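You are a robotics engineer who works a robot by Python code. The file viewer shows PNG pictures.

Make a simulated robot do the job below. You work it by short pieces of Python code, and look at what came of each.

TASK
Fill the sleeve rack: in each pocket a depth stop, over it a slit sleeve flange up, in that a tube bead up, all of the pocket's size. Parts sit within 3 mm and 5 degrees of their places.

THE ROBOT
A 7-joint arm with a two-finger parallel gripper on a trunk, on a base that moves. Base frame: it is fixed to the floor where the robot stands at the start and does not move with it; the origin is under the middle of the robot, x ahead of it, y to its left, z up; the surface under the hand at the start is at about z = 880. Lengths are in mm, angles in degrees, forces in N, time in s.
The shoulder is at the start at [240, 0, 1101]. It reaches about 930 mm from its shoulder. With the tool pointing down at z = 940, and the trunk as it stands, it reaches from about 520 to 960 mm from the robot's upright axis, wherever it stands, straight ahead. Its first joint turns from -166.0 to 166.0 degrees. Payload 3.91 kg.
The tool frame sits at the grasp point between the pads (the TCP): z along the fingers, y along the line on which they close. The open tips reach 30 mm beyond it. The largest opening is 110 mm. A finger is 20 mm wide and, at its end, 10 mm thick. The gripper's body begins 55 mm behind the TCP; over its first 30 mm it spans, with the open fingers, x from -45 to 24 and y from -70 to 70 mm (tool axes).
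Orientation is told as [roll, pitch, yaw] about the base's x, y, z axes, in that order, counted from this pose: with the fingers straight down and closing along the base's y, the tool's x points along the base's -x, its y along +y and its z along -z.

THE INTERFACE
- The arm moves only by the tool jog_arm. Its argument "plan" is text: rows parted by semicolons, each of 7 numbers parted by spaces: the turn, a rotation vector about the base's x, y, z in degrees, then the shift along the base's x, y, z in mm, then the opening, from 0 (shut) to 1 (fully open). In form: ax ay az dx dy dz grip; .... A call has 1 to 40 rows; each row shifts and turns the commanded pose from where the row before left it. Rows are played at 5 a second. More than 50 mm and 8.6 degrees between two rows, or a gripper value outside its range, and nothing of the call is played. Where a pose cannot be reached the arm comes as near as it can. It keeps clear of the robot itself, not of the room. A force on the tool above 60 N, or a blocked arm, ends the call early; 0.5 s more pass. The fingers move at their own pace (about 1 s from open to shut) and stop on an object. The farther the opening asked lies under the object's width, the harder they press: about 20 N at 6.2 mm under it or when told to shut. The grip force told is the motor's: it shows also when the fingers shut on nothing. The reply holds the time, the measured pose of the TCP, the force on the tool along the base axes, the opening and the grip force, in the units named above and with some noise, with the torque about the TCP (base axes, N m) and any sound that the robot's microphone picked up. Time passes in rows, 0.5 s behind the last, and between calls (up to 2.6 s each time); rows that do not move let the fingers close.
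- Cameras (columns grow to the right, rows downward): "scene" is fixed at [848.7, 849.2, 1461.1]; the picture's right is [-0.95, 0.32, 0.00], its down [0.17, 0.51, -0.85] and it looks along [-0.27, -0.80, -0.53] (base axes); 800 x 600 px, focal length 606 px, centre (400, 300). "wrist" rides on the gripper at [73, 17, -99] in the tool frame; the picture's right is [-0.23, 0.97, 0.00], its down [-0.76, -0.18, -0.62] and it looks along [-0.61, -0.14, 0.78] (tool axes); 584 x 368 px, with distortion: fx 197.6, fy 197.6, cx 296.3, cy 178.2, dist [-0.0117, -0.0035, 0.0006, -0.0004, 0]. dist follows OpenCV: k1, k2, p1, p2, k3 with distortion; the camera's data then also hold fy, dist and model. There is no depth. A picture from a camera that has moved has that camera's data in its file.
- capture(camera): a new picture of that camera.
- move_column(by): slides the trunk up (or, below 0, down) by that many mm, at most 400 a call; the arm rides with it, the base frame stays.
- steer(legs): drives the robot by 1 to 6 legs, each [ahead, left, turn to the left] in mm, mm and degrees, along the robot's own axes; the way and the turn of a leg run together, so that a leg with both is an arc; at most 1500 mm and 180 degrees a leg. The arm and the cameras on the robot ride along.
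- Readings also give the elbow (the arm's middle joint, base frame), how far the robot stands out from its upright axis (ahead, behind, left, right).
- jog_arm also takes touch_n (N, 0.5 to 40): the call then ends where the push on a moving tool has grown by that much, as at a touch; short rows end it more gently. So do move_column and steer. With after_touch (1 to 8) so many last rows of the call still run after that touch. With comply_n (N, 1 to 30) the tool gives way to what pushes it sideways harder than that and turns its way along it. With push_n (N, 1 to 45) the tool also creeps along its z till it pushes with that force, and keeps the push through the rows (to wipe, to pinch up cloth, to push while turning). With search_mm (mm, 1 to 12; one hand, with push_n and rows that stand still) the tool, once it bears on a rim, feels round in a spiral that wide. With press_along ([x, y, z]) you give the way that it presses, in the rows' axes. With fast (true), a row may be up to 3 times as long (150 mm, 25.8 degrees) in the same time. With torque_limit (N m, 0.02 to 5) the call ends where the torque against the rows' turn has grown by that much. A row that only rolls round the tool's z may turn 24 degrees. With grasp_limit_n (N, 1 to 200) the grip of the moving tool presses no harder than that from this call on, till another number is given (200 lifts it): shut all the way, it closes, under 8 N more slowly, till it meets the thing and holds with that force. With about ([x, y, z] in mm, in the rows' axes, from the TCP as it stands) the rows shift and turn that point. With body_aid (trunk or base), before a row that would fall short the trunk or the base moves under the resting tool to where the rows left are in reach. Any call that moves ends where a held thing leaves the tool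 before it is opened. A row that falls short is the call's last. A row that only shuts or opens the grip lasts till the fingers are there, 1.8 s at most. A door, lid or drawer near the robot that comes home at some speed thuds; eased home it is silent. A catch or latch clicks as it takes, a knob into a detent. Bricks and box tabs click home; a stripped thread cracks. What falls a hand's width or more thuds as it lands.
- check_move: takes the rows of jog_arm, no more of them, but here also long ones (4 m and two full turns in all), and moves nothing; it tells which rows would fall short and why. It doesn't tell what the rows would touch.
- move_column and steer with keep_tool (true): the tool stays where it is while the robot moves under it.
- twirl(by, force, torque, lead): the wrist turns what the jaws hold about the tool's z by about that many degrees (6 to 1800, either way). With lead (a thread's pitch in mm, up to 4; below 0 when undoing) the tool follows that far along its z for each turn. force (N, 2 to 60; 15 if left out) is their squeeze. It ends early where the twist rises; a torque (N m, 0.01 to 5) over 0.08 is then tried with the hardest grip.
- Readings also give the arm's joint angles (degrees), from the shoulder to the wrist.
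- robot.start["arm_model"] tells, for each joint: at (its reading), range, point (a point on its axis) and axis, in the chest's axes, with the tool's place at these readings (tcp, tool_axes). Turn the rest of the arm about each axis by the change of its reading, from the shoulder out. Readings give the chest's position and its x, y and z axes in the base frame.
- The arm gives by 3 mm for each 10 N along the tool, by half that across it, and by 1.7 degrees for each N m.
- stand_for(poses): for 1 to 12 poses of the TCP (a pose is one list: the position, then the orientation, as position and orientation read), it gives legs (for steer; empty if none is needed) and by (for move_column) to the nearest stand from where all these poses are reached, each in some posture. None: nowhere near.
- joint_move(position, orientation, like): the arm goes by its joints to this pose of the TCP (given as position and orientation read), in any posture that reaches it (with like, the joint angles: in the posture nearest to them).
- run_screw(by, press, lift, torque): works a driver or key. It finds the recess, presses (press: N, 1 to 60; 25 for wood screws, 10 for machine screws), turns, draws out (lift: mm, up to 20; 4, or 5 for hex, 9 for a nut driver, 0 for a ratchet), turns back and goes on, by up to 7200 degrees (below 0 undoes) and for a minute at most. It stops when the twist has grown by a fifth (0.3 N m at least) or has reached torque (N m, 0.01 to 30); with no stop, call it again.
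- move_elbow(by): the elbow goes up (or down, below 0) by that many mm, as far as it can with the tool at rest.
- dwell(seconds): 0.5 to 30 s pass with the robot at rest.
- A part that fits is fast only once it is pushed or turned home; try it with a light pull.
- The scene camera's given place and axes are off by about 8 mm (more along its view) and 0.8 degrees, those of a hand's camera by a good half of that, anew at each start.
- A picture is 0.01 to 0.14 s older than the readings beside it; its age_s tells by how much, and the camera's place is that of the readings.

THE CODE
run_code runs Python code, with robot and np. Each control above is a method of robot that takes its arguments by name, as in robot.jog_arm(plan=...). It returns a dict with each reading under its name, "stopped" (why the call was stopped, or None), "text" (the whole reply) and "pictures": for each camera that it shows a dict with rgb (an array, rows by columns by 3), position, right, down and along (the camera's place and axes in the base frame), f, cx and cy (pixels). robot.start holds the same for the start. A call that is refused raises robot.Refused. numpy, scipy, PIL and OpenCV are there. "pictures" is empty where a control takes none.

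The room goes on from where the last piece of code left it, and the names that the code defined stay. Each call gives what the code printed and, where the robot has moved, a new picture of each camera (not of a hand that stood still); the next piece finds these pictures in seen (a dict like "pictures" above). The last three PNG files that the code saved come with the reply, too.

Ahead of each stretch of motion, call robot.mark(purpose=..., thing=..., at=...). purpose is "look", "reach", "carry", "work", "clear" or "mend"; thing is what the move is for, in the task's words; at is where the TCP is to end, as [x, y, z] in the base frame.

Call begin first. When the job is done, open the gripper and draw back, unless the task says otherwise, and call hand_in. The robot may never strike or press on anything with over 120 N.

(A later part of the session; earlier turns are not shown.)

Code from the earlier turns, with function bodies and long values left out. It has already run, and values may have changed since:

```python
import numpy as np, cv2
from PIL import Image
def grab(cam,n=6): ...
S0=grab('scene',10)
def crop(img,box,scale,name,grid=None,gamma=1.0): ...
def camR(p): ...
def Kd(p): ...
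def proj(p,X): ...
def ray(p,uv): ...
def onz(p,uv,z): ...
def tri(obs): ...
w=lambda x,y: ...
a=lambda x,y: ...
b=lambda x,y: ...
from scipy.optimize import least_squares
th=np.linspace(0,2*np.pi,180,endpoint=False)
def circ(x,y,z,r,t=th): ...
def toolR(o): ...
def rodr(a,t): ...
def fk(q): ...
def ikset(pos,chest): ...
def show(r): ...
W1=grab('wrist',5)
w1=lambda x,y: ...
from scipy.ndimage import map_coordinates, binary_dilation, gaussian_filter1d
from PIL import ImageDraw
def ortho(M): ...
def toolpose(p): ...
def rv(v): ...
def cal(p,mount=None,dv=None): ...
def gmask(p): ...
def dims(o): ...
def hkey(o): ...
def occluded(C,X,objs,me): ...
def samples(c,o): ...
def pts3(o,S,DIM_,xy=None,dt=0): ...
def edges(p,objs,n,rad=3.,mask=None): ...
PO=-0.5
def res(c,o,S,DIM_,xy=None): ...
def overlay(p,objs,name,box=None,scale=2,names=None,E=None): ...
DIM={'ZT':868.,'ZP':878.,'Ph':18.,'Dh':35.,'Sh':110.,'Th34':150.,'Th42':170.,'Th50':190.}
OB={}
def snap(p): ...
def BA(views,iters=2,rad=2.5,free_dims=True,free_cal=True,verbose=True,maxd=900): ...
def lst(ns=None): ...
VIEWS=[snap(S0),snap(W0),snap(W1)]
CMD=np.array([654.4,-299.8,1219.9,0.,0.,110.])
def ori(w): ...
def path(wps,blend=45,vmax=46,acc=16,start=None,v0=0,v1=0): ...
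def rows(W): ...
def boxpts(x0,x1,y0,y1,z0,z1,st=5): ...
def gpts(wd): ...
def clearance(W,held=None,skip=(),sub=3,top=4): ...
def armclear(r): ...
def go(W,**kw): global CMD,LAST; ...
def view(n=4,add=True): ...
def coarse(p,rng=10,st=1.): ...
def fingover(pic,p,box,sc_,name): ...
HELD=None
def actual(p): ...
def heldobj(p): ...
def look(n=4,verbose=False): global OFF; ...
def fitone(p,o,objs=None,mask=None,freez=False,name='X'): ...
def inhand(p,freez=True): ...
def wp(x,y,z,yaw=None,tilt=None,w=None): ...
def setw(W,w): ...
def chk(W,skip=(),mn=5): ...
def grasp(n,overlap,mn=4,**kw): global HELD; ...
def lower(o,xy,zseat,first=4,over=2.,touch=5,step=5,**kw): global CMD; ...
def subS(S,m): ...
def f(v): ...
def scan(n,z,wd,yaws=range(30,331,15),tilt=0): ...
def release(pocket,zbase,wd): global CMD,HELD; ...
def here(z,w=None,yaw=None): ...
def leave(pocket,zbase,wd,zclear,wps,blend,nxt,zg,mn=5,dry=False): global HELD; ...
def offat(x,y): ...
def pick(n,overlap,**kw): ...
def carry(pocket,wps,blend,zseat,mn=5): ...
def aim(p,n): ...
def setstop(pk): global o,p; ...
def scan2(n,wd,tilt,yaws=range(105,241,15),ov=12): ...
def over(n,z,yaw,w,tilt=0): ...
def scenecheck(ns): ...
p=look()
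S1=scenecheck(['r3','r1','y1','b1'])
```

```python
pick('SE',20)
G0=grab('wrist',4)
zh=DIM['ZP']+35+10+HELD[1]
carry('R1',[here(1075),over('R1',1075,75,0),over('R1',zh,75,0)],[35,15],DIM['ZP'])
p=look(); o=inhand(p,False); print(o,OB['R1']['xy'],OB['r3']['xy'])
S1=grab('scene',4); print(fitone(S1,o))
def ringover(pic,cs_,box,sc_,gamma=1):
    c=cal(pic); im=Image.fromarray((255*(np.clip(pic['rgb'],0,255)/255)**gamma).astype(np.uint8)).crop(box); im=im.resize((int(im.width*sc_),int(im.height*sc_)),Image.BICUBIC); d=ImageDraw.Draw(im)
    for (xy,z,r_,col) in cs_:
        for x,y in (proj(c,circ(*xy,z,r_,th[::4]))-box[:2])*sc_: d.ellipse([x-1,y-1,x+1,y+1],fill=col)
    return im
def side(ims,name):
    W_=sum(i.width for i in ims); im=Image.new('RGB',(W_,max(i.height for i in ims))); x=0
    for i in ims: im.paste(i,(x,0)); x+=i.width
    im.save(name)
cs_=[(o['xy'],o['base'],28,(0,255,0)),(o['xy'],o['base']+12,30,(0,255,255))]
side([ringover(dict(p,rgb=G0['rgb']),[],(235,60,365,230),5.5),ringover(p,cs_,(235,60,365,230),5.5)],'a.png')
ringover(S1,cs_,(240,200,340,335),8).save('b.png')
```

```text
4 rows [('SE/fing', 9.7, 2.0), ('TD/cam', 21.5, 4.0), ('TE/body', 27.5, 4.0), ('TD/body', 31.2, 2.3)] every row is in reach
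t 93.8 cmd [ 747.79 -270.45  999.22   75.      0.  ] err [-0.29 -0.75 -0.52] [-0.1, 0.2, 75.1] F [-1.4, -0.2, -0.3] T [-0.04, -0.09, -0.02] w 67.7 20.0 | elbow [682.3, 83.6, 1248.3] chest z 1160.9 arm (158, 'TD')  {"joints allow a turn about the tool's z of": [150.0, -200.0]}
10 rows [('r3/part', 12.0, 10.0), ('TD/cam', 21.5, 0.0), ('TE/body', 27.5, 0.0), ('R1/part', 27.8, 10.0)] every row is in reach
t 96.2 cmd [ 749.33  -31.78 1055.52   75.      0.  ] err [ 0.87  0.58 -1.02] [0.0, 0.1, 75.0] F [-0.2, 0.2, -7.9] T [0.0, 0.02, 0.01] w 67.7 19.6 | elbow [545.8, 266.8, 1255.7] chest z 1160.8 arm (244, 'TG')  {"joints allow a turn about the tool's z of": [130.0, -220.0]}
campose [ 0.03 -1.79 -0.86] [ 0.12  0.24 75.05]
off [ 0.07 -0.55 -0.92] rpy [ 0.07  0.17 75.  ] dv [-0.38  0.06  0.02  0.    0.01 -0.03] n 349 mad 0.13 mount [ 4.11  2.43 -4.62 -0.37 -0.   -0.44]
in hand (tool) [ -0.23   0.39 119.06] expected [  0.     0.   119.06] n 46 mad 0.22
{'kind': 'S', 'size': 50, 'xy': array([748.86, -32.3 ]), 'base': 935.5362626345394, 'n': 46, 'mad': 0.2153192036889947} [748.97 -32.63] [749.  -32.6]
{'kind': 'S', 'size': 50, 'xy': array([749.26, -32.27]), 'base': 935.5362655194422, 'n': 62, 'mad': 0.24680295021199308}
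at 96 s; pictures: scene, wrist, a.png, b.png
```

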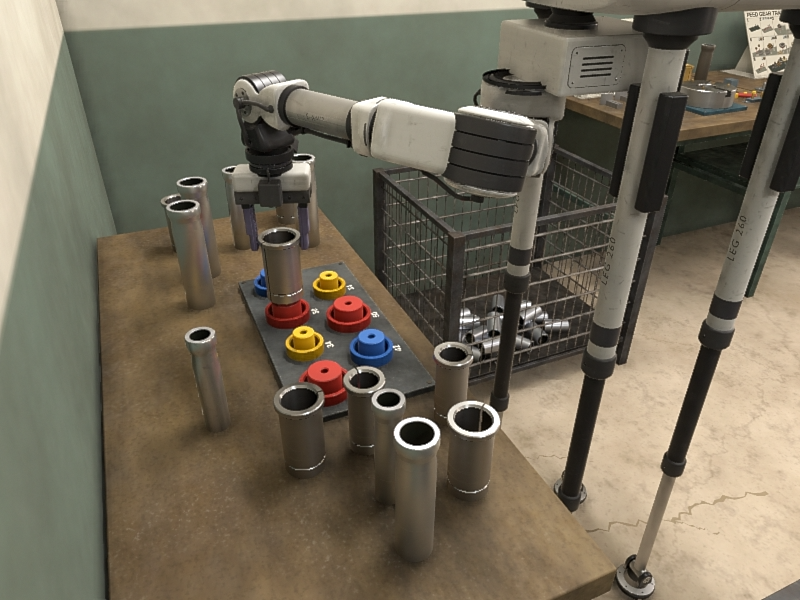

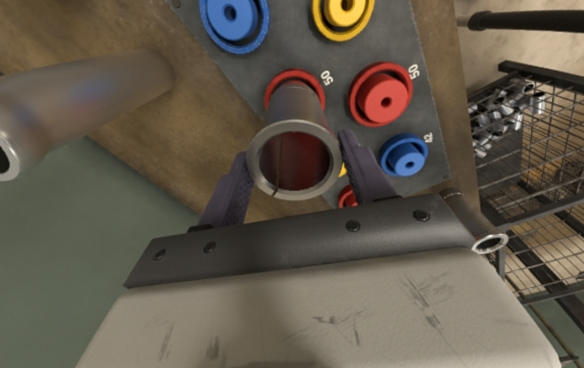

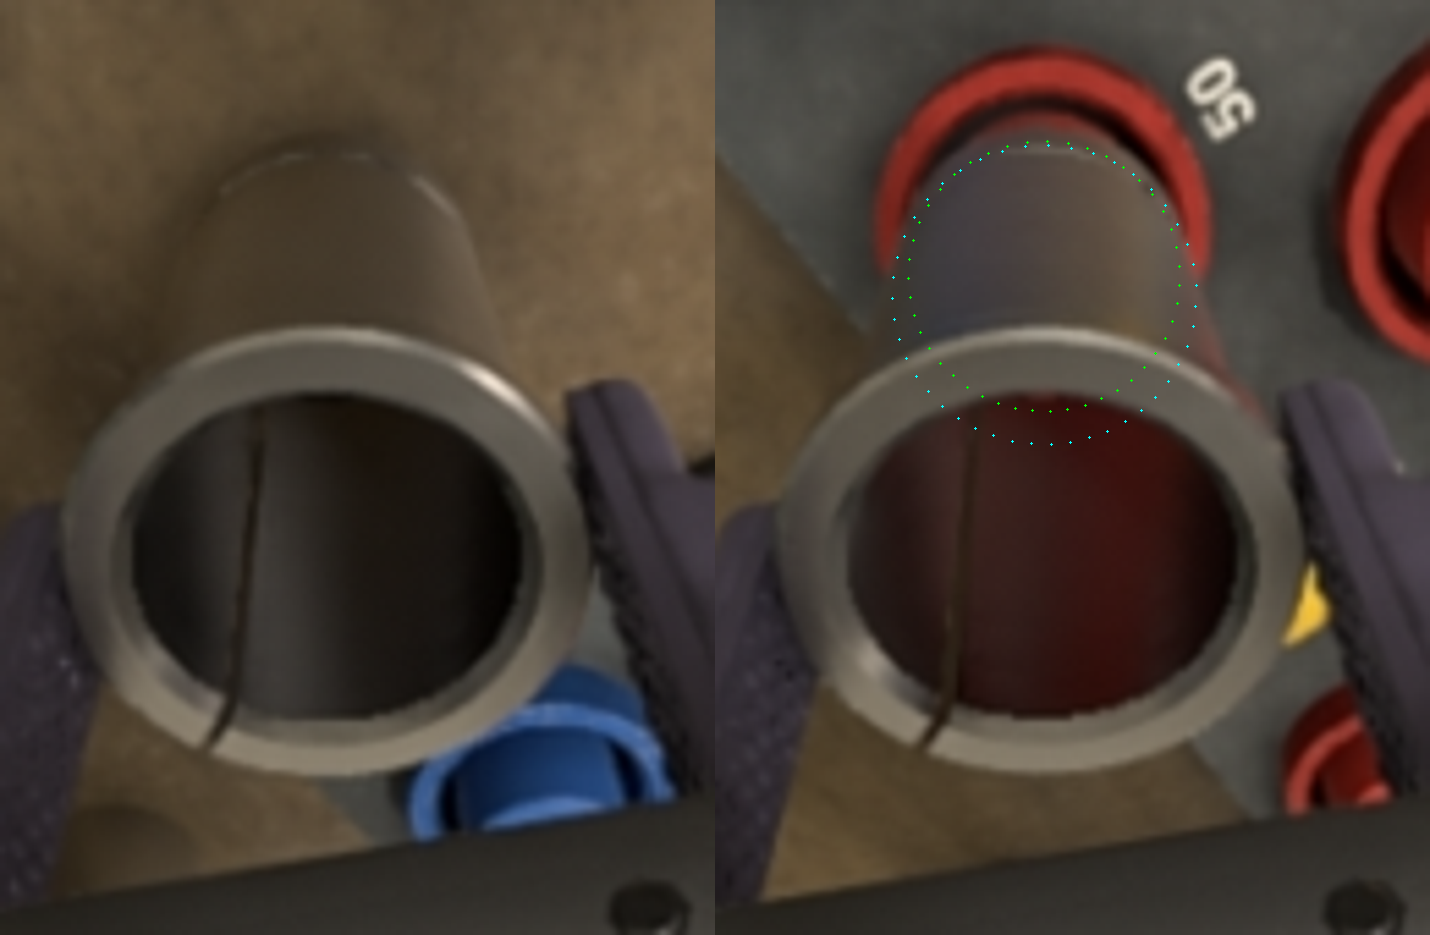

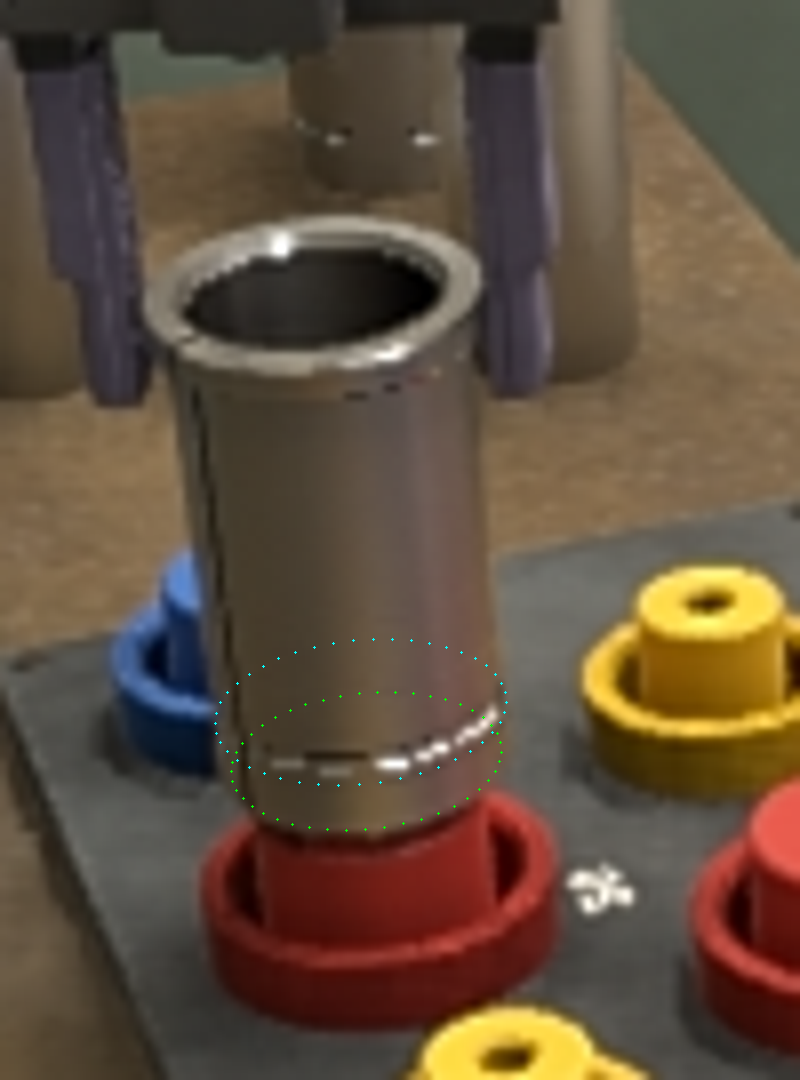

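```python
for i,v in enumerate(VIEWS): print(i,v.get('cmd'))
def foot(v,n,rs,half=30,sc_=10,g=.7):
    o_=v['objs'][n]; u=proj(cal(v),[*o_['xy'],DIM['ZT']+10])[0].astype(int)
    return ringover(v,[(o_['xy'],DIM['ZT']+z,r_,c_) for z,r_,c_ in rs],(u[0]-half,u[1]-half,u[0]+half,u[1]+half),sc_,g)
iB=[i for i,v in enumerate(VIEWS) if 'cmd' in v and abs(v['cmd'][4]+8)<.1][-1]; iR=[i for i,v in enumerate(VIEWS) if 'cmd' in v and v['cmd'][1]<-400][-1]
side([foot(VIEWS[iB],'SA',[(0,26,(0,255,0)),(15,26,(0,255,255))],30,8),foot(VIEWS[iR],'SE',[(0,30,(0,255,0)),(15,30,(0,255,255))],30,8),foot(S0,'SD',[(0,26,(0,255,0)),(15,26,(0,255,255))],30,8)],'a.png')
cs_=[(OB['R1']['xy'],o['base'],30,(0,255,0)),(OB['R1']['xy'],o['base']+15,30,(0,255,255))]
side([ringover(p,cs_,(260,65,330,125),10,.7),ringover(S1,cs_,(260,270,315,330),10)],'b.png')
```

```text
0 None
1 None
2 None
3 [913.04  32.95 985.    90.     0.    72.  ]
4 [651.08  10.7  966.77  90.     0.     0.  ]
5 [653.36  12.58 953.78  90.     0.     0.  ]
6 [652.78  11.7  941.48  90.     0.     0.  ]
7 [920.8  116.26 962.   112.     0.    68.  ]
8 [730.23 178.17 966.   112.     0.     0.  ]
9 [893.19 288.04 962.   165.     0.    54.  ]
10 [739.84  72.95 966.   150.     0.     0.  ]
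11 [772.9  449.55 962.   170.    -8.    60.  ]
12 [646.06 115.85 967.   170.    -8.     0.  ]
13 [881.22 388.16 962.   125.     0.    60.  ]
14 [ 758.58 -137.22  966.    100.      0.      0.  ]
15 [908.88 -51.17 962.    42.     0.    54.  ]
16 [662.24 -93.21 966.    55.     0.     0.  ]
17 [ 821.75 -458.18  965.     55.      0.     68.  ]
18 [749.19 -32.42 966.    65.     0.     0.  ]
19 [ 747.65 -271.08 1038.     75.      0.     86.  ]
20 [ 749.33  -31.78 1055.52   75.      0.      0.  ]
at 96 s; pictures: a.png, b.png
```

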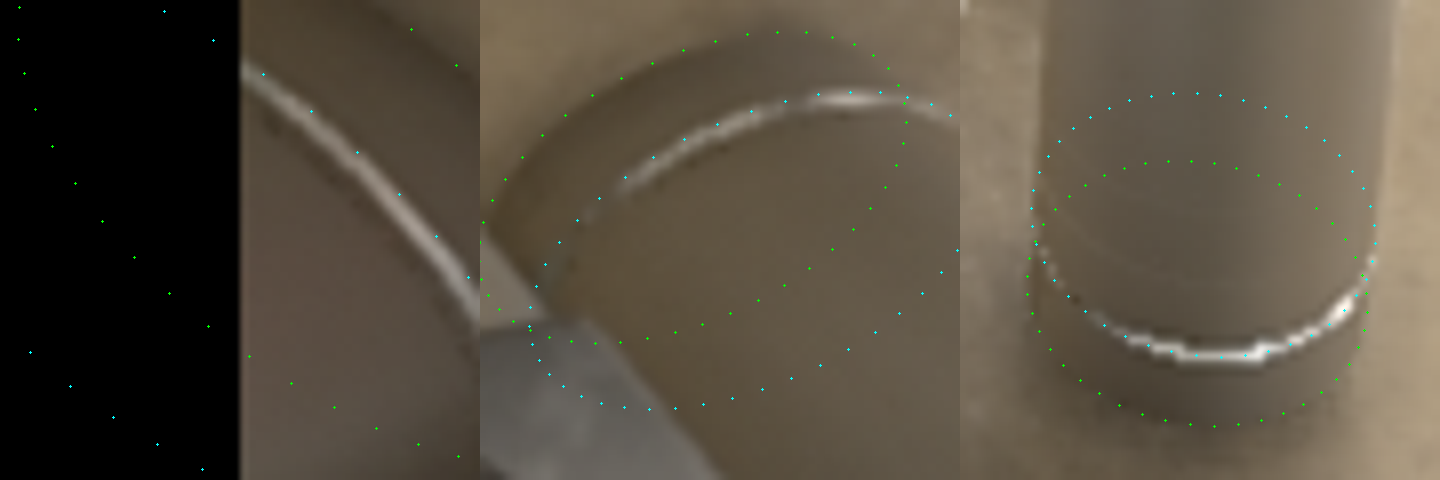

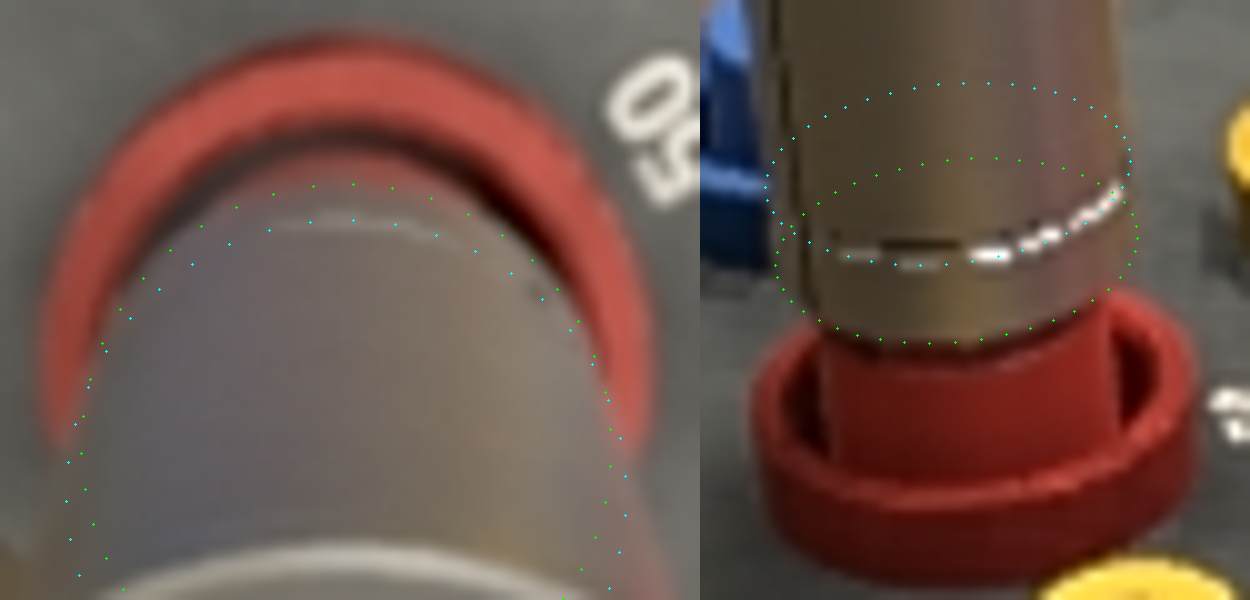

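```python
r=lower(o,OB['R1']['xy'],DIM['ZP'],step=4.5,touch=14,over=4.5)
p=look(); o2=inhand(p,False); print(o2); S1=grab('scene',3); ringover(S1,[(OB['R1']['xy'],DIM['ZP']+DIM['Sh'],33,(0,255,0)),(OB['R1']['xy'],DIM['ZP']+15,30,(0,255,255))],(240,215,340,335),8).save('b.png')
```

```text
shift [ 0.11 -0.32]
t 98.9 cmd [ 749.44  -32.1  1006.95   75.      0.  ] err [ 0.26 -0.8   4.65] [-0.1, 0.2, 75.1] F [-1.0, 0.4, 6.1] T [0.05, 0.07, 0.03] w 67.7 19.7 | elbow [550.1, 267.2, 1233.4] chest z 1161.1 arm (211, 'TG')  {"joints allow a turn about the tool's z of": [130.0, -220.0]}
above seat 1.1
campose [-1.3  -0.79  3.19] [-0.01  0.29 75.06]
off [-0.08 -0.72  4.06] rpy [-0.04  0.22 75.04] dv [ 0.44  0.08  0.14  0.03  0.01 -0.04] n 317 mad 0.13 mount [ 4.08  2.44 -4.62 -0.37 -0.   -0.43]
in hand (tool) [ -0.31   0.44 119.06] expected [  0.     0.   119.06] n 49 mad 0.25
{'kind': 'S', 'size': 50, 'xy': array([748.98, -32.86]), 'base': 891.9543954036023, 'n': 49, 'mad': 0.2513684597701038}
at 99 s; pictures: scene, wrist, b.png
```

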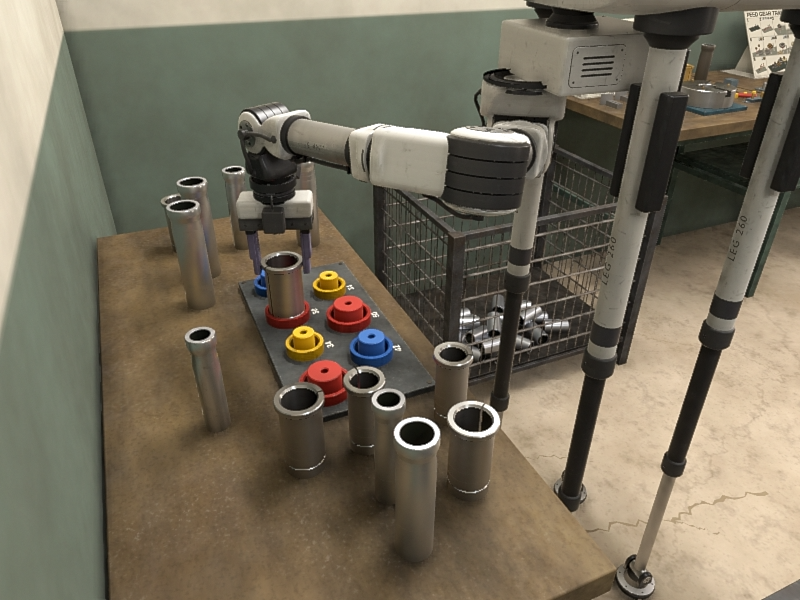

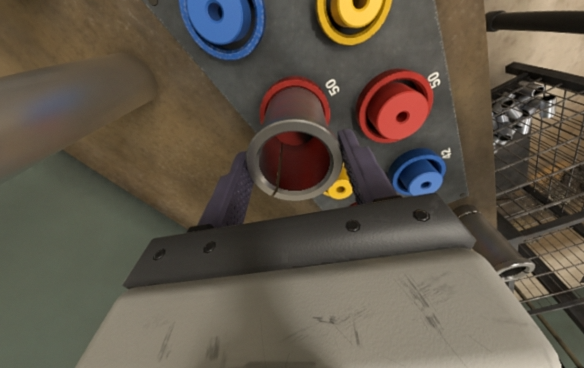

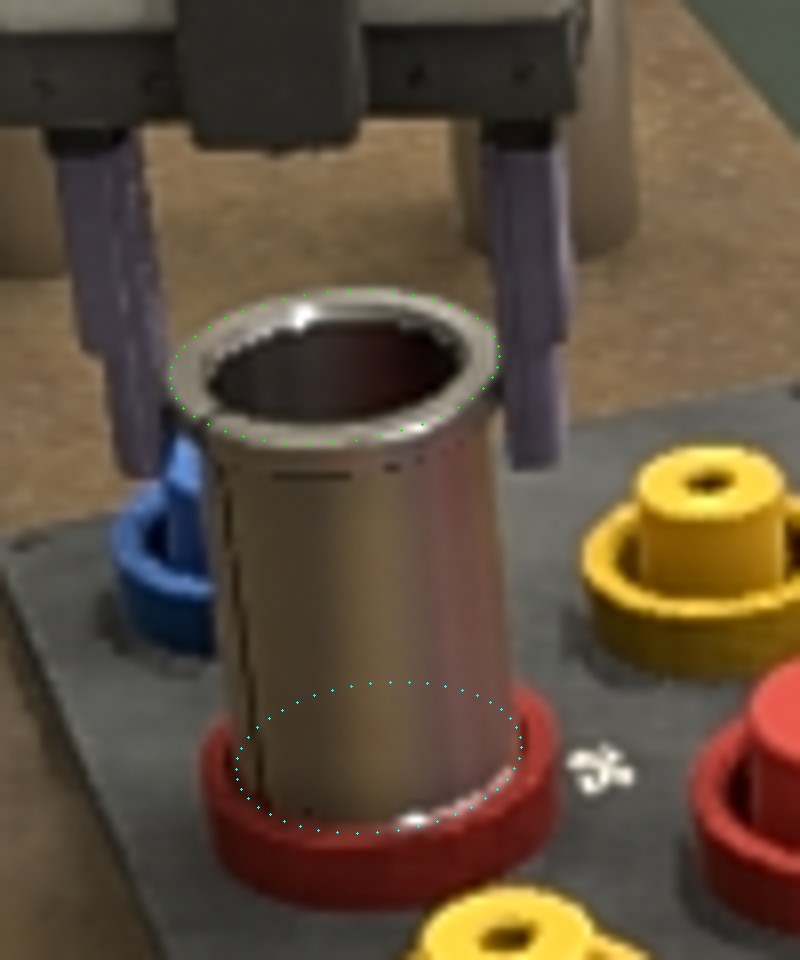

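```python
for n in['SA','SB','SC','SD','SF','SG']: scan(n,999,OB[n]['size']+36,range(40,190,10))
leave('R1','ZP',86,1042,[[752,20,1062,72,0,80],over('SA',1062,50,78),over('SA',1036,50,78)],[30,20],'SA',999,mn=7)
p=look(); aim(p,'SA'); overlay(p,p['objs'],'b.png',None,2)
```

```text
SA 40:34 50:26 60:18 70:12 80:8 90:8 100:9 110:8 120:10 130:15 140:23 150:31 160:39 170:46 180:53
SB 40:29 50:23 60:16 70:11 80:8 90:8 100:9 110:8 120:10 130:14 140:20 150:25 160:20 170:18 180:19
SC 40:61 50:63 60:56 70:51 80:48 90:48 100:49 110:48 120:50 130:51 140:45 150:42 160:42 170:43 180:42
SD 40:34 50:28 60:23 70:21 80:22 90:21 100:23 110:27 120:29 130:29 140:26 150:25 160:28 170:35 180:42
SF 40:51 50:56 60:63 70:62 80:63 90:66 100:66 110:64 120:62 130:63 140:58 150:52 160:50 170:50 180:52
SG 40:26 50:23 60:25 70:26 80:26 90:25 100:24 110:27 120:33 130:38 140:36 150:37 160:40 170:40 180:37
14 rows [('SE/fing', 9.6, 0.0), ('SA/fing', 19.6, 14.0), ('SB/fing', 32.0, 14.0), ('TA/fing', 43.6, 14.0)] every row is in reach
t 101.1 cmd [ 749.44  -32.1  1042.     75.      0.  ] err [ 0.06 -0.6  -0.6 ] [0.0, 0.2, 75.0] F [0.0, 0.1, -0.8] T [0.0, -0.02, 0.01] w 85.3 0.1 | elbow [547.5, 268.3, 1248.3] chest z 1160.9 arm (234, 'TG')  {"joints allow a turn about the tool's z of": [130.0, -220.0]}
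t 103.8 cmd [ 783.1   297.19 1036.     50.      0.  ] err [-0.2  -0.59  1.6 ] [-0.2, -0.2, 50.1] F [-0.8, 0.2, -0.4] T [-0.03, -0.02, -0.02] w 76.9 0.0 | elbow [423.6, 329.8, 1201.8] chest z 1160.9 arm (207, 'TA')  {"joints allow a turn about the tool's z of": [50.0, -290.0]}
campose [-0.46 -1.78  0.06] [-0.14 -0.09 50.03]
off [ 0.02 -1.13 -0.18] rpy [-0.19 -0.17 50.03] dv [ 0.35  0.05 -1.01  0.   -0.03 -0.03] n 379 mad 0.25 mount [ 4.    2.42 -4.61 -0.37 -0.01 -0.42]
SA model [782.56 296.45] this view [782.49 296.5 ] 60 mad 0.13
at 104 s; pictures: scene, wrist, b.png
```

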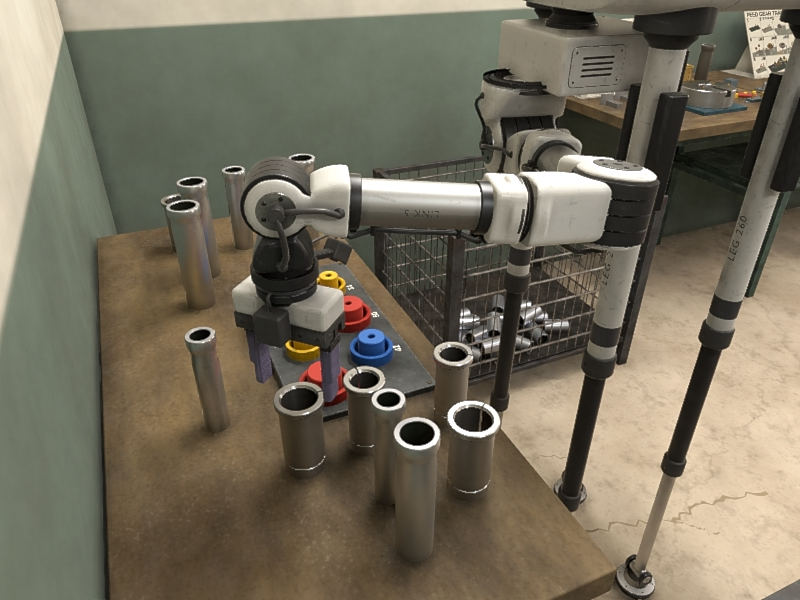

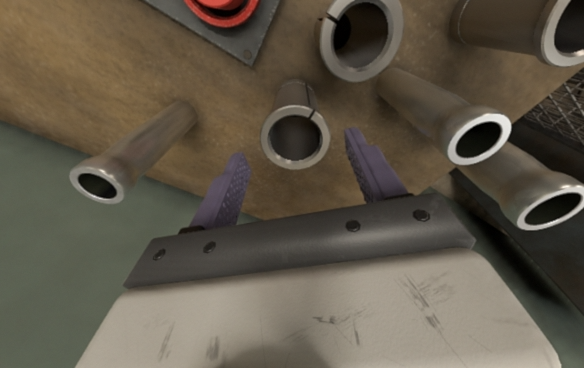

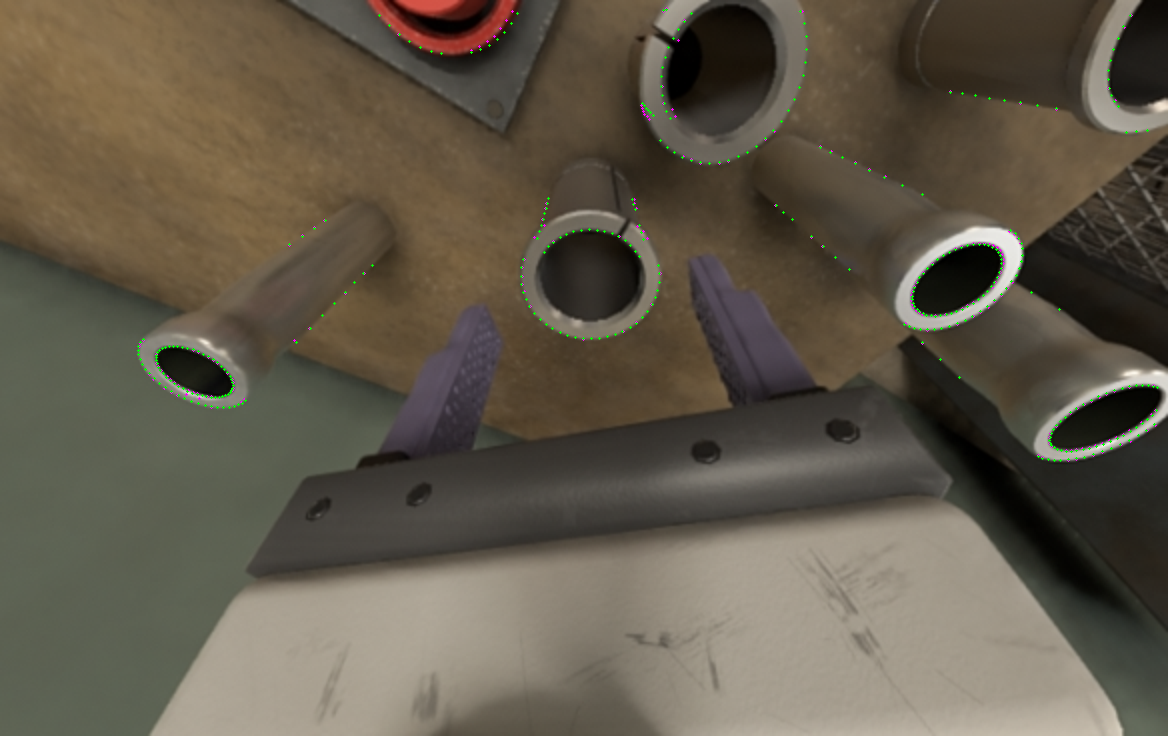

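```python
def edgepts(pic,X,X2,rad=2.,mask=None):
    c=cal(pic); u=proj(c,X); tn=proj(c,X2)-u; tn/=np.linalg.norm(tn,axis=1)[:,None]; nn=np.c_[tn[:,1],-tn[:,0]]
    s=np.arange(-rad-1,rad+1.01,.125); Q=u[:,None]+s[None,:,None]*nn[:,None]
    pr=np.stack([map_coordinates(pic['rgb'][...,i].astype(float),[Q[...,1]+PO,Q[...,0]+PO],order=1,mode='nearest') for i in range(3)],-1)
    g=np.linalg.norm(gaussian_filter1d(pr,5,axis=1,order=1,mode='nearest'),axis=2)*8
    pk=np.zeros_like(g,bool); pk[:,1:-1]=(g[:,1:-1]>=g[:,:-2])&(g[:,1:-1]>g[:,2:])
    sc_=g*pk*np.exp(-.5*(s/(rad*.8))**2)*(np.abs(s)<=rad); j=sc_.argmax(1); ok=sc_.max(1)>3
    return u+s[j][:,None]*nn,nn,ok
def footfit(p,o):
    c=cal(p); rb=o['size']/2+(5 if o['kind']=='S' else 0); h=DIM[hkey(o)]; e=c['position'][:2]-o['xy']; d=np.linalg.norm(e); a0=np.arctan2(e[1],e[0]); al=np.arccos(rb/d)
    t=np.r_[a0+np.linspace(-al,al,25),[a0-al]*6,[a0+al]*6]; fr=np.r_[np.zeros(25),np.linspace(.05,.35,6),np.linspace(.05,.35,6)]; sd=fr>0
    P=lambda v,t,fr:np.c_[o['xy'][0]+v[0]*(1-fr)+rb*np.cos(t),o['xy'][1]+v[1]*(1-fr)+rb*np.sin(t),o['base']+h*fr]
    v=np.zeros(2)
    for rad in(2.5,2,1.5):
        uv,nn,ok=edgepts(p,P(v,t,fr),P(v,t+1e-3*~sd,fr+1e-3*sd),rad)
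        q=least_squares(lambda v:((proj(c,P(v,t,fr))-uv)*nn).sum(1)[ok],v,loss='cauchy',f_scale=.5); v=q.x
    print('foot - top',v,'(toward cam %.2f)'%(v@e/d),'n',ok.sum(),'mad %.2f'%np.median(np.abs(q.fun))); return v
def hoverlook(pk):
    global p,o,S1,ft
    p=look(); o=inhand(p,False); f=fitone(p,OB[pk],p['objs'],name=pk); print('top',o['xy'],o['base'],'pocket',OB[pk]['xy'],f and f['xy']); ft=footfit(p,o)
    S1=grab('scene',3); rb=o['size']/2+(5 if o['kind']=='S' else 0)
    cs_=[(o['xy'],o['base'],rb,(0,255,0))]+([(o['xy'],o['base']+15,rb,(0,255,255))] if o['kind']=='S' else [])
    u=proj(cal(S1),[*o['xy'],o['base']])[0].astype(int); u2=proj(cal(p),[*o['xy'],o['base']])[0].astype(int)
    side([ringover(p,cs_,(u2[0]-35,u2[1]-42,u2[0]+35,u2[1]+18),10,.7),ringover(S1,cs_,(u[0]-28,u[1]-30,u[0]+28,u[1]+30),10)],'b.png')
footfit(VIEWS[20],o)
pick('SA',20)
zh=DIM['ZP']+35+10+HELD[1]
carry('B1',[here(1140),over('B1',1140,60,0),over('B1',zh+1,60,0)],[60,30],DIM['ZP'])
hoverlook('B1')
```

```text
foot - top [ 0.02 -0.88] (toward cam 0.76) n 35 mad 0.25
4 rows [('SA/fing', 9.1, 4.0), ('SB/fing', 26.8, 4.0), ('TA/fing', 42.4, 4.0), ('TA/body', 47.8, 4.0)] every row is in reach
t 106.1 cmd [782.47 297.64 999.14  50.     0.  ] err [-0.07 -0.84 -0.54] [-0.1, -0.2, 50.1] F [0.5, -0.4, -0.2] T [0.01, 0.08, 0.0] w 59.4 20.4 | elbow [422.8, 332.9, 1184.2] chest z 1160.9 arm (178, 'TA')  {"joints allow a turn about the tool's z of": [50.0, -290.0]}
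17 rows [('b1/part', 12.8, 17.0), ('SE/part', 20.3, 10.7), ('SB/fing', 28.2, 0.0), ('B1/part', 28.7, 17.0)] every row is in reach
t 110.1 cmd [ 758.98 -136.26 1056.63   60.      0.  ] err [-0.98 -0.74 -0.43] [0.2, 0.0, 59.8] F [0.2, -0.5, -6.4] T [-0.01, 0.0, -0.04] w 59.4 19.6 | elbow [615.9, 195.6, 1269.6] chest z 1160.8 arm (218, 'TG')  {"joints allow a turn about the tool's z of": [120.0, -220.0]}
campose [-1.45 -1.4  -1.53] [ 0.21 -0.13 59.9 ]
off [-0.83 -1.07 -0.99] rpy [ 0.18 -0.09 59.84] dv [ 0.38  0.   -0.01  0.01 -0.04 -0.01] n 482 mad 0.13 mount [ 3.99  2.43 -4.61 -0.36 -0.01 -0.42]
in hand (tool) [  0.13  -0.02 119.12] expected [  0.     0.   119.12] n 47 mad 0.13
top [ 757.87 -137.1 ] 936.5226285318024 pocket [ 758.85 -137.16] [ 760.19 -135.55]
foot - top [-0.6  -0.31] (toward cam 0.64) n 35 mad 0.20
at 110 s; pictures: scene, wrist, b.png
```

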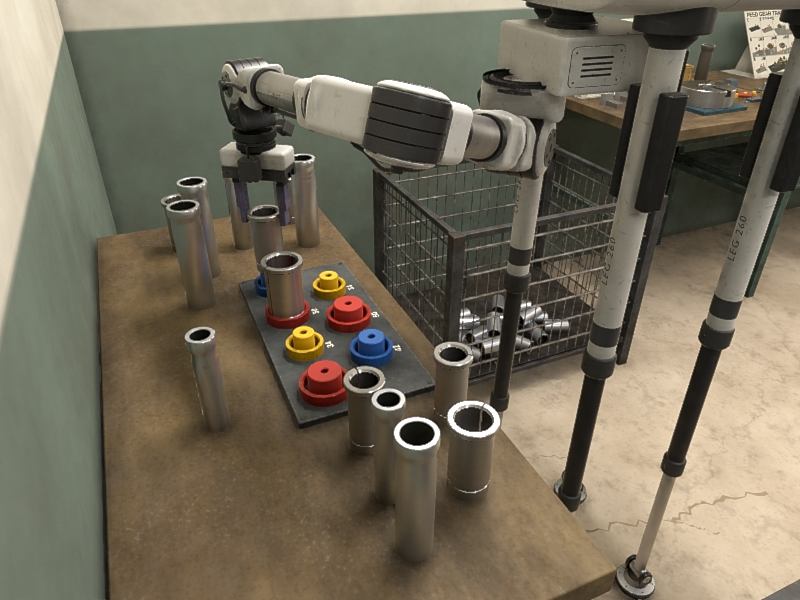

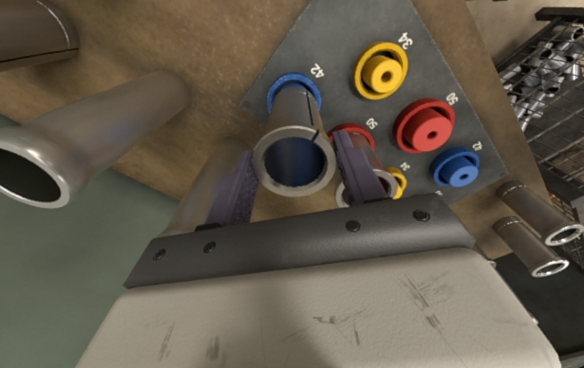

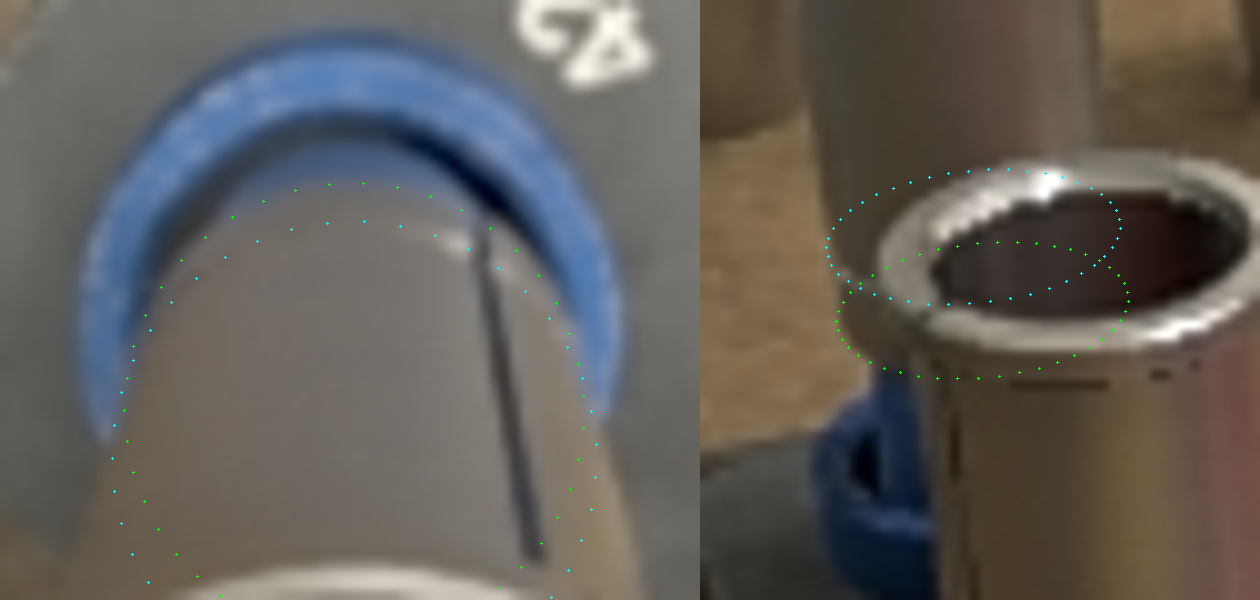

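```python
def setsleeve(pk):
    e=cal(p)['position'][:2]-o['xy']; e/=np.linalg.norm(e); v=ft-.5*e
    assert np.linalg.norm(v)<2 and o['mad']<.6 and np.linalg.norm(o['xy']-OB[pk]['xy'])<4
    return lower(dict(o,xy=o['xy']+.8*v),OB[pk]['xy'],DIM['ZP'],step=4.8,touch=14,over=4.)
r=setsleeve('B1')
```

```text
shift [ 1.18 -0.1 ]
t 112.6 cmd [ 760.16 -136.36 1007.62   60.      0.  ] err [-0.26 -0.64  3.28] [0.1, -0.2, 60.0] F [-0.9, 1.0, 3.0] T [-0.03, -0.01, 0.0] w 59.4 19.3 | elbow [623.6, 196.1, 1246.8] chest z 1160.5 arm (179, 'TG')  {"joints allow a turn about the tool's z of": [120.0, -220.0]}
above seat 0.3
at 113 s; pictures: scene, wrist
```

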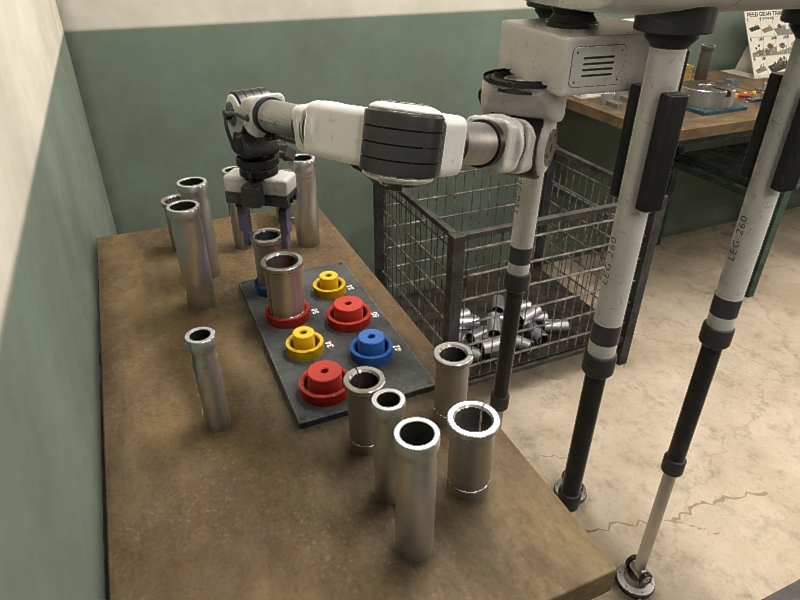

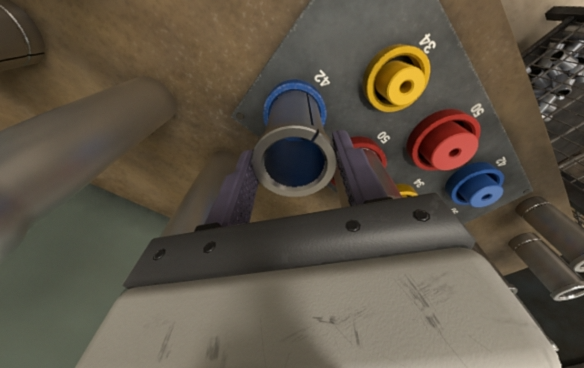

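```python
leave('B1','ZP',78,1042,[[770,-200,1122,62,0,86],over('SG',1125,70,86),over('SG',1036,70,86)],[50,25],'SG',999,mn=7)
p=look(); aim(p,'SG'); overlay(p,p['objs'],'b.png',None,2)
# dry run of the carry
HELD=('SG',119.,np.array([0,0,119.])); st=CMD.copy(); st[2]=999
Wc=path([here(1190),[775,-330,1190,75,0,0],[735,-30,1145,85,0,0],over('R3',1140,90,0),over('R3',1056,90,0)],blend=[35,60,50,40],start=st)
print(clearance(Wc,held=HELD),robot.check_move(plan=rows(np.vstack([CMD,Wc])))['text']); HELD=None
```

```text
15 rows [('SA/fing', 9.2, 0.0), ('SG/fing', 19.7, 15.0), ('TF/fing', 22.0, 7.3), ('TE/fing', 25.6, 14.0)] every row is in reach
t 115.0 cmd [ 760.16 -136.36 1042.     60.      0.  ] err [-1.16 -0.94 -1.7 ] [0.2, -0.1, 60.0] F [0.9, 0.3, 0.6] T [-0.05, 0.02, 0.01] w 77.5 0.0 | elbow [620.1, 195.6, 1264.3] chest z 1161.4 arm (206, 'TG')  {"joints allow a turn about the tool's z of": [120.0, -220.0]}
t 117.8 cmd [ 894.08 -385.26 1036.     70.      0.  ] err [-1.38  0.26  0.1 ] [0.0, -0.2, 70.0] F [-0.2, 0.8, -0.2] T [-0.02, 0.06, 0.0] w 86.4 0.1 | elbow [694.1, -82.7, 1227.6] chest z 1161.8 arm (171, 'TF')  {"joints allow a turn about the tool's z of": [120.0, -220.0]}
campose [-0.93 -1.55 -1.41] [-0.04 -0.06 70.01]
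off [-1.49 -0.76 -0.82] rpy [-0.07 -0.08 69.99] dv [-0.34 -0.12 -0.16 -0.06 -0.03 -0.01] n 487 mad 0.25 mount [ 3.96  2.44 -4.61 -0.37 -0.   -0.41]
SG model [ 894.13 -386.64] this view [ 895.01 -387.82] 32 mad 0.43
[('r2/part', 12.3, 22.0), ('TE/part', 18.4, 8.3), ('SE/part', 24.2, 16.0), ('TE/body', 28.0, 0.0)] every row is in reach
at 118 s; pictures: scene, wrist, b.png
```

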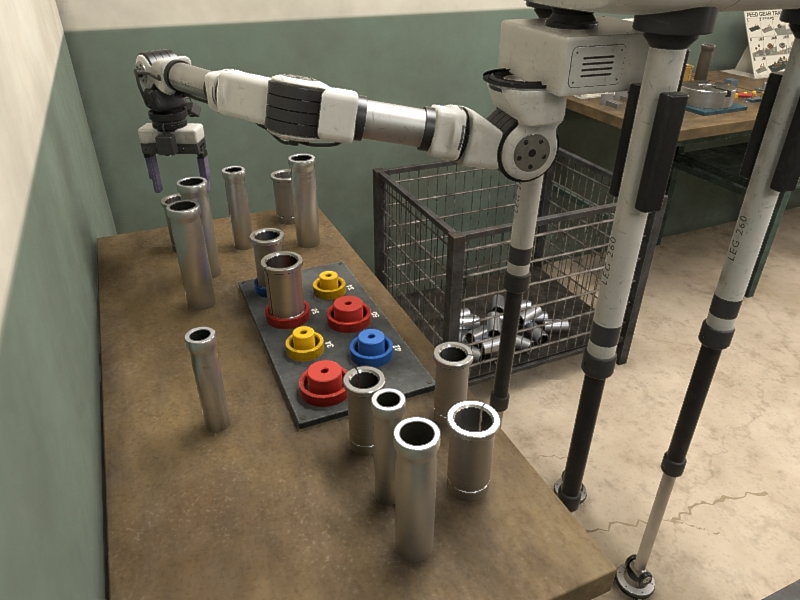

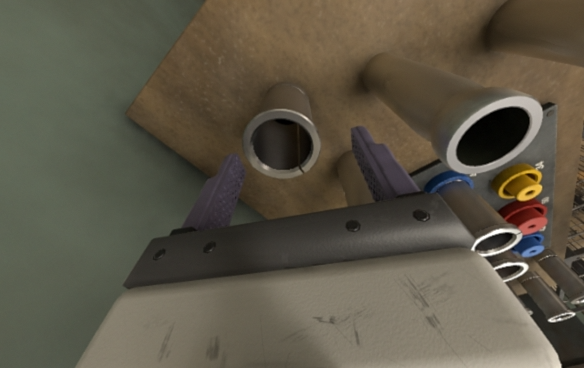

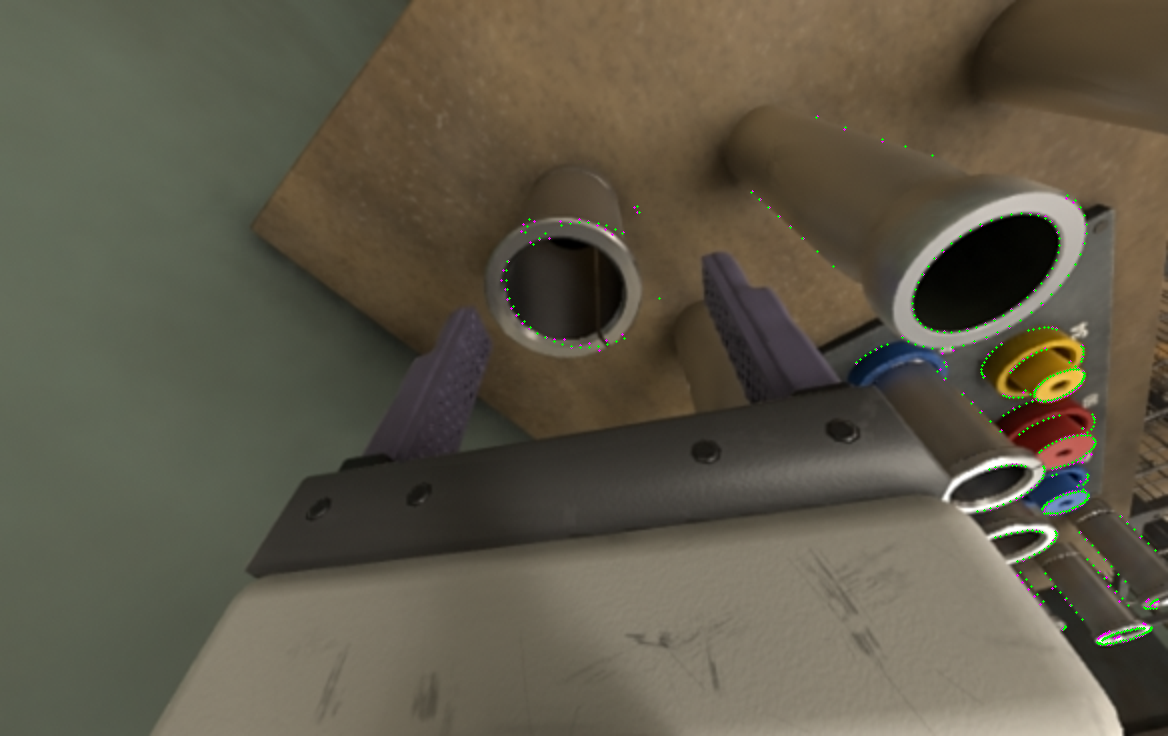

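```python
xy=onz(cal(p),[(282,146)],dims(OB['SG'])[1])[0,:2]; f=fitone(p,dict(OB['SG'],xy=xy),freez=True); print(xy,f)
f=fitone(p,dict(OB['SG'],xy=xy)); VIEWS[0]['objs']['SG']['xy']=f['xy'].copy(); OB['SG']=VIEWS[0]['objs']['SG']
BA(VIEWS,2,verbose=2); OFF=actual(p)[0]-CMD[:3]; aim(p,'SG'); lst()
overlay(p,p['objs'],'b.png',(200,50,380,200),6); overlay(W1,W1['objs'],'a.png',(170,50,390,230),5)
S1=grab('scene',4); side([ringover(S0,[],(150,160,250,270),6),ringover(S1,[(OB['SG']['xy'],dims(OB['SG'])[1],33,(0,255,0))],(150,160,250,270),6)],'c.png')
```

```text
[ 903.4  -388.84] {'kind': 'S', 'size': 50, 'xy': array([ 904.81, -387.08]), 'base': 880.118485978288, 'sd': array([0.47, 0.4 ]), 'n': 58, 'mad': 0.25403899268514496}
mount [ 3.95  2.44 -4.61 -0.37 -0.01 -0.42] [0.21 0.2  0.49 0.03 0.03 0.03] scene [-4.1   5.9   1.54 -0.71  0.01  0.25]
{'ZT': 879.8, 'ZP': 891.5, 'Ph': 17.2, 'Dh': 34.2, 'Sh': 109.2, 'Th34': 148.8, 'Th42': 168.8, 'Th50': 188.8, 'Po34': 29.3, 'Pi34': 23.6, 'Do34': 16.2, 'So34': 25.2, 'Si34': 19.1, 'Sb34': 21.9, 'To34': 18.2, 'Ti34': 12.6, 'Tb34': 16.9, 'Po42': 33.3, 'Pi42': 27.7, 'Do42': 20.2, 'So42': 29.1, 'Si42': 23.1, 'Sb42': 25.9, 'To42': 22.3, 'Ti42': 16.7, 'Tb42': 21.0, 'Po50': 37.3, 'Pi50': 31.6, 'Do50': 24.1, 'So50': 33.0, 'Si50': 26.9, 'Sb50': 30.1, 'To50': 26.0, 'Ti50': 20.6, 'Tb50': 24.9} sdZT 0.53
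[ 0.4   0.05 -0.    0.01 -0.04 -0.01] 477 mad 0.13
[-0.28 -0.27 -0.04 -0.07 -0.04 -0.01] 506 mad 0.15
SG model [ 905.16 -387.03] this view [ 904.99 -387.02] 57 mad 0.23
SA 758.4 -136.1; SB 699.7 286.8; SC 575.0 271.7; SD 600.7 392.6; SE 748.9 -31.9; SF 672.7 -466.6; SG 905.0 -387.0; TA 696.3 376.3; TB 691.9 453.6; TC 883.3 187.4; TD 656.2 -328.6; TE 789.3 -358.0; TF 870.0 -256.7; TG 888.0 -145.6; y1 662.1 -92.8; y2 739.7 72.7; r1 652.2 11.2; r2 728.7 177.6; r3 749.0 -32.6; b1 758.8 -137.1; b2 642.4 115.9; B1 758.9 -137.1; Y1 662.1 -93.3; R1 748.9 -32.5; R2 652.4 11.2; Y2 739.2 72.0; B2 642.8 115.6; R3 729.5 176.5
at 118 s; pictures: b.png, a.png, c.png
```

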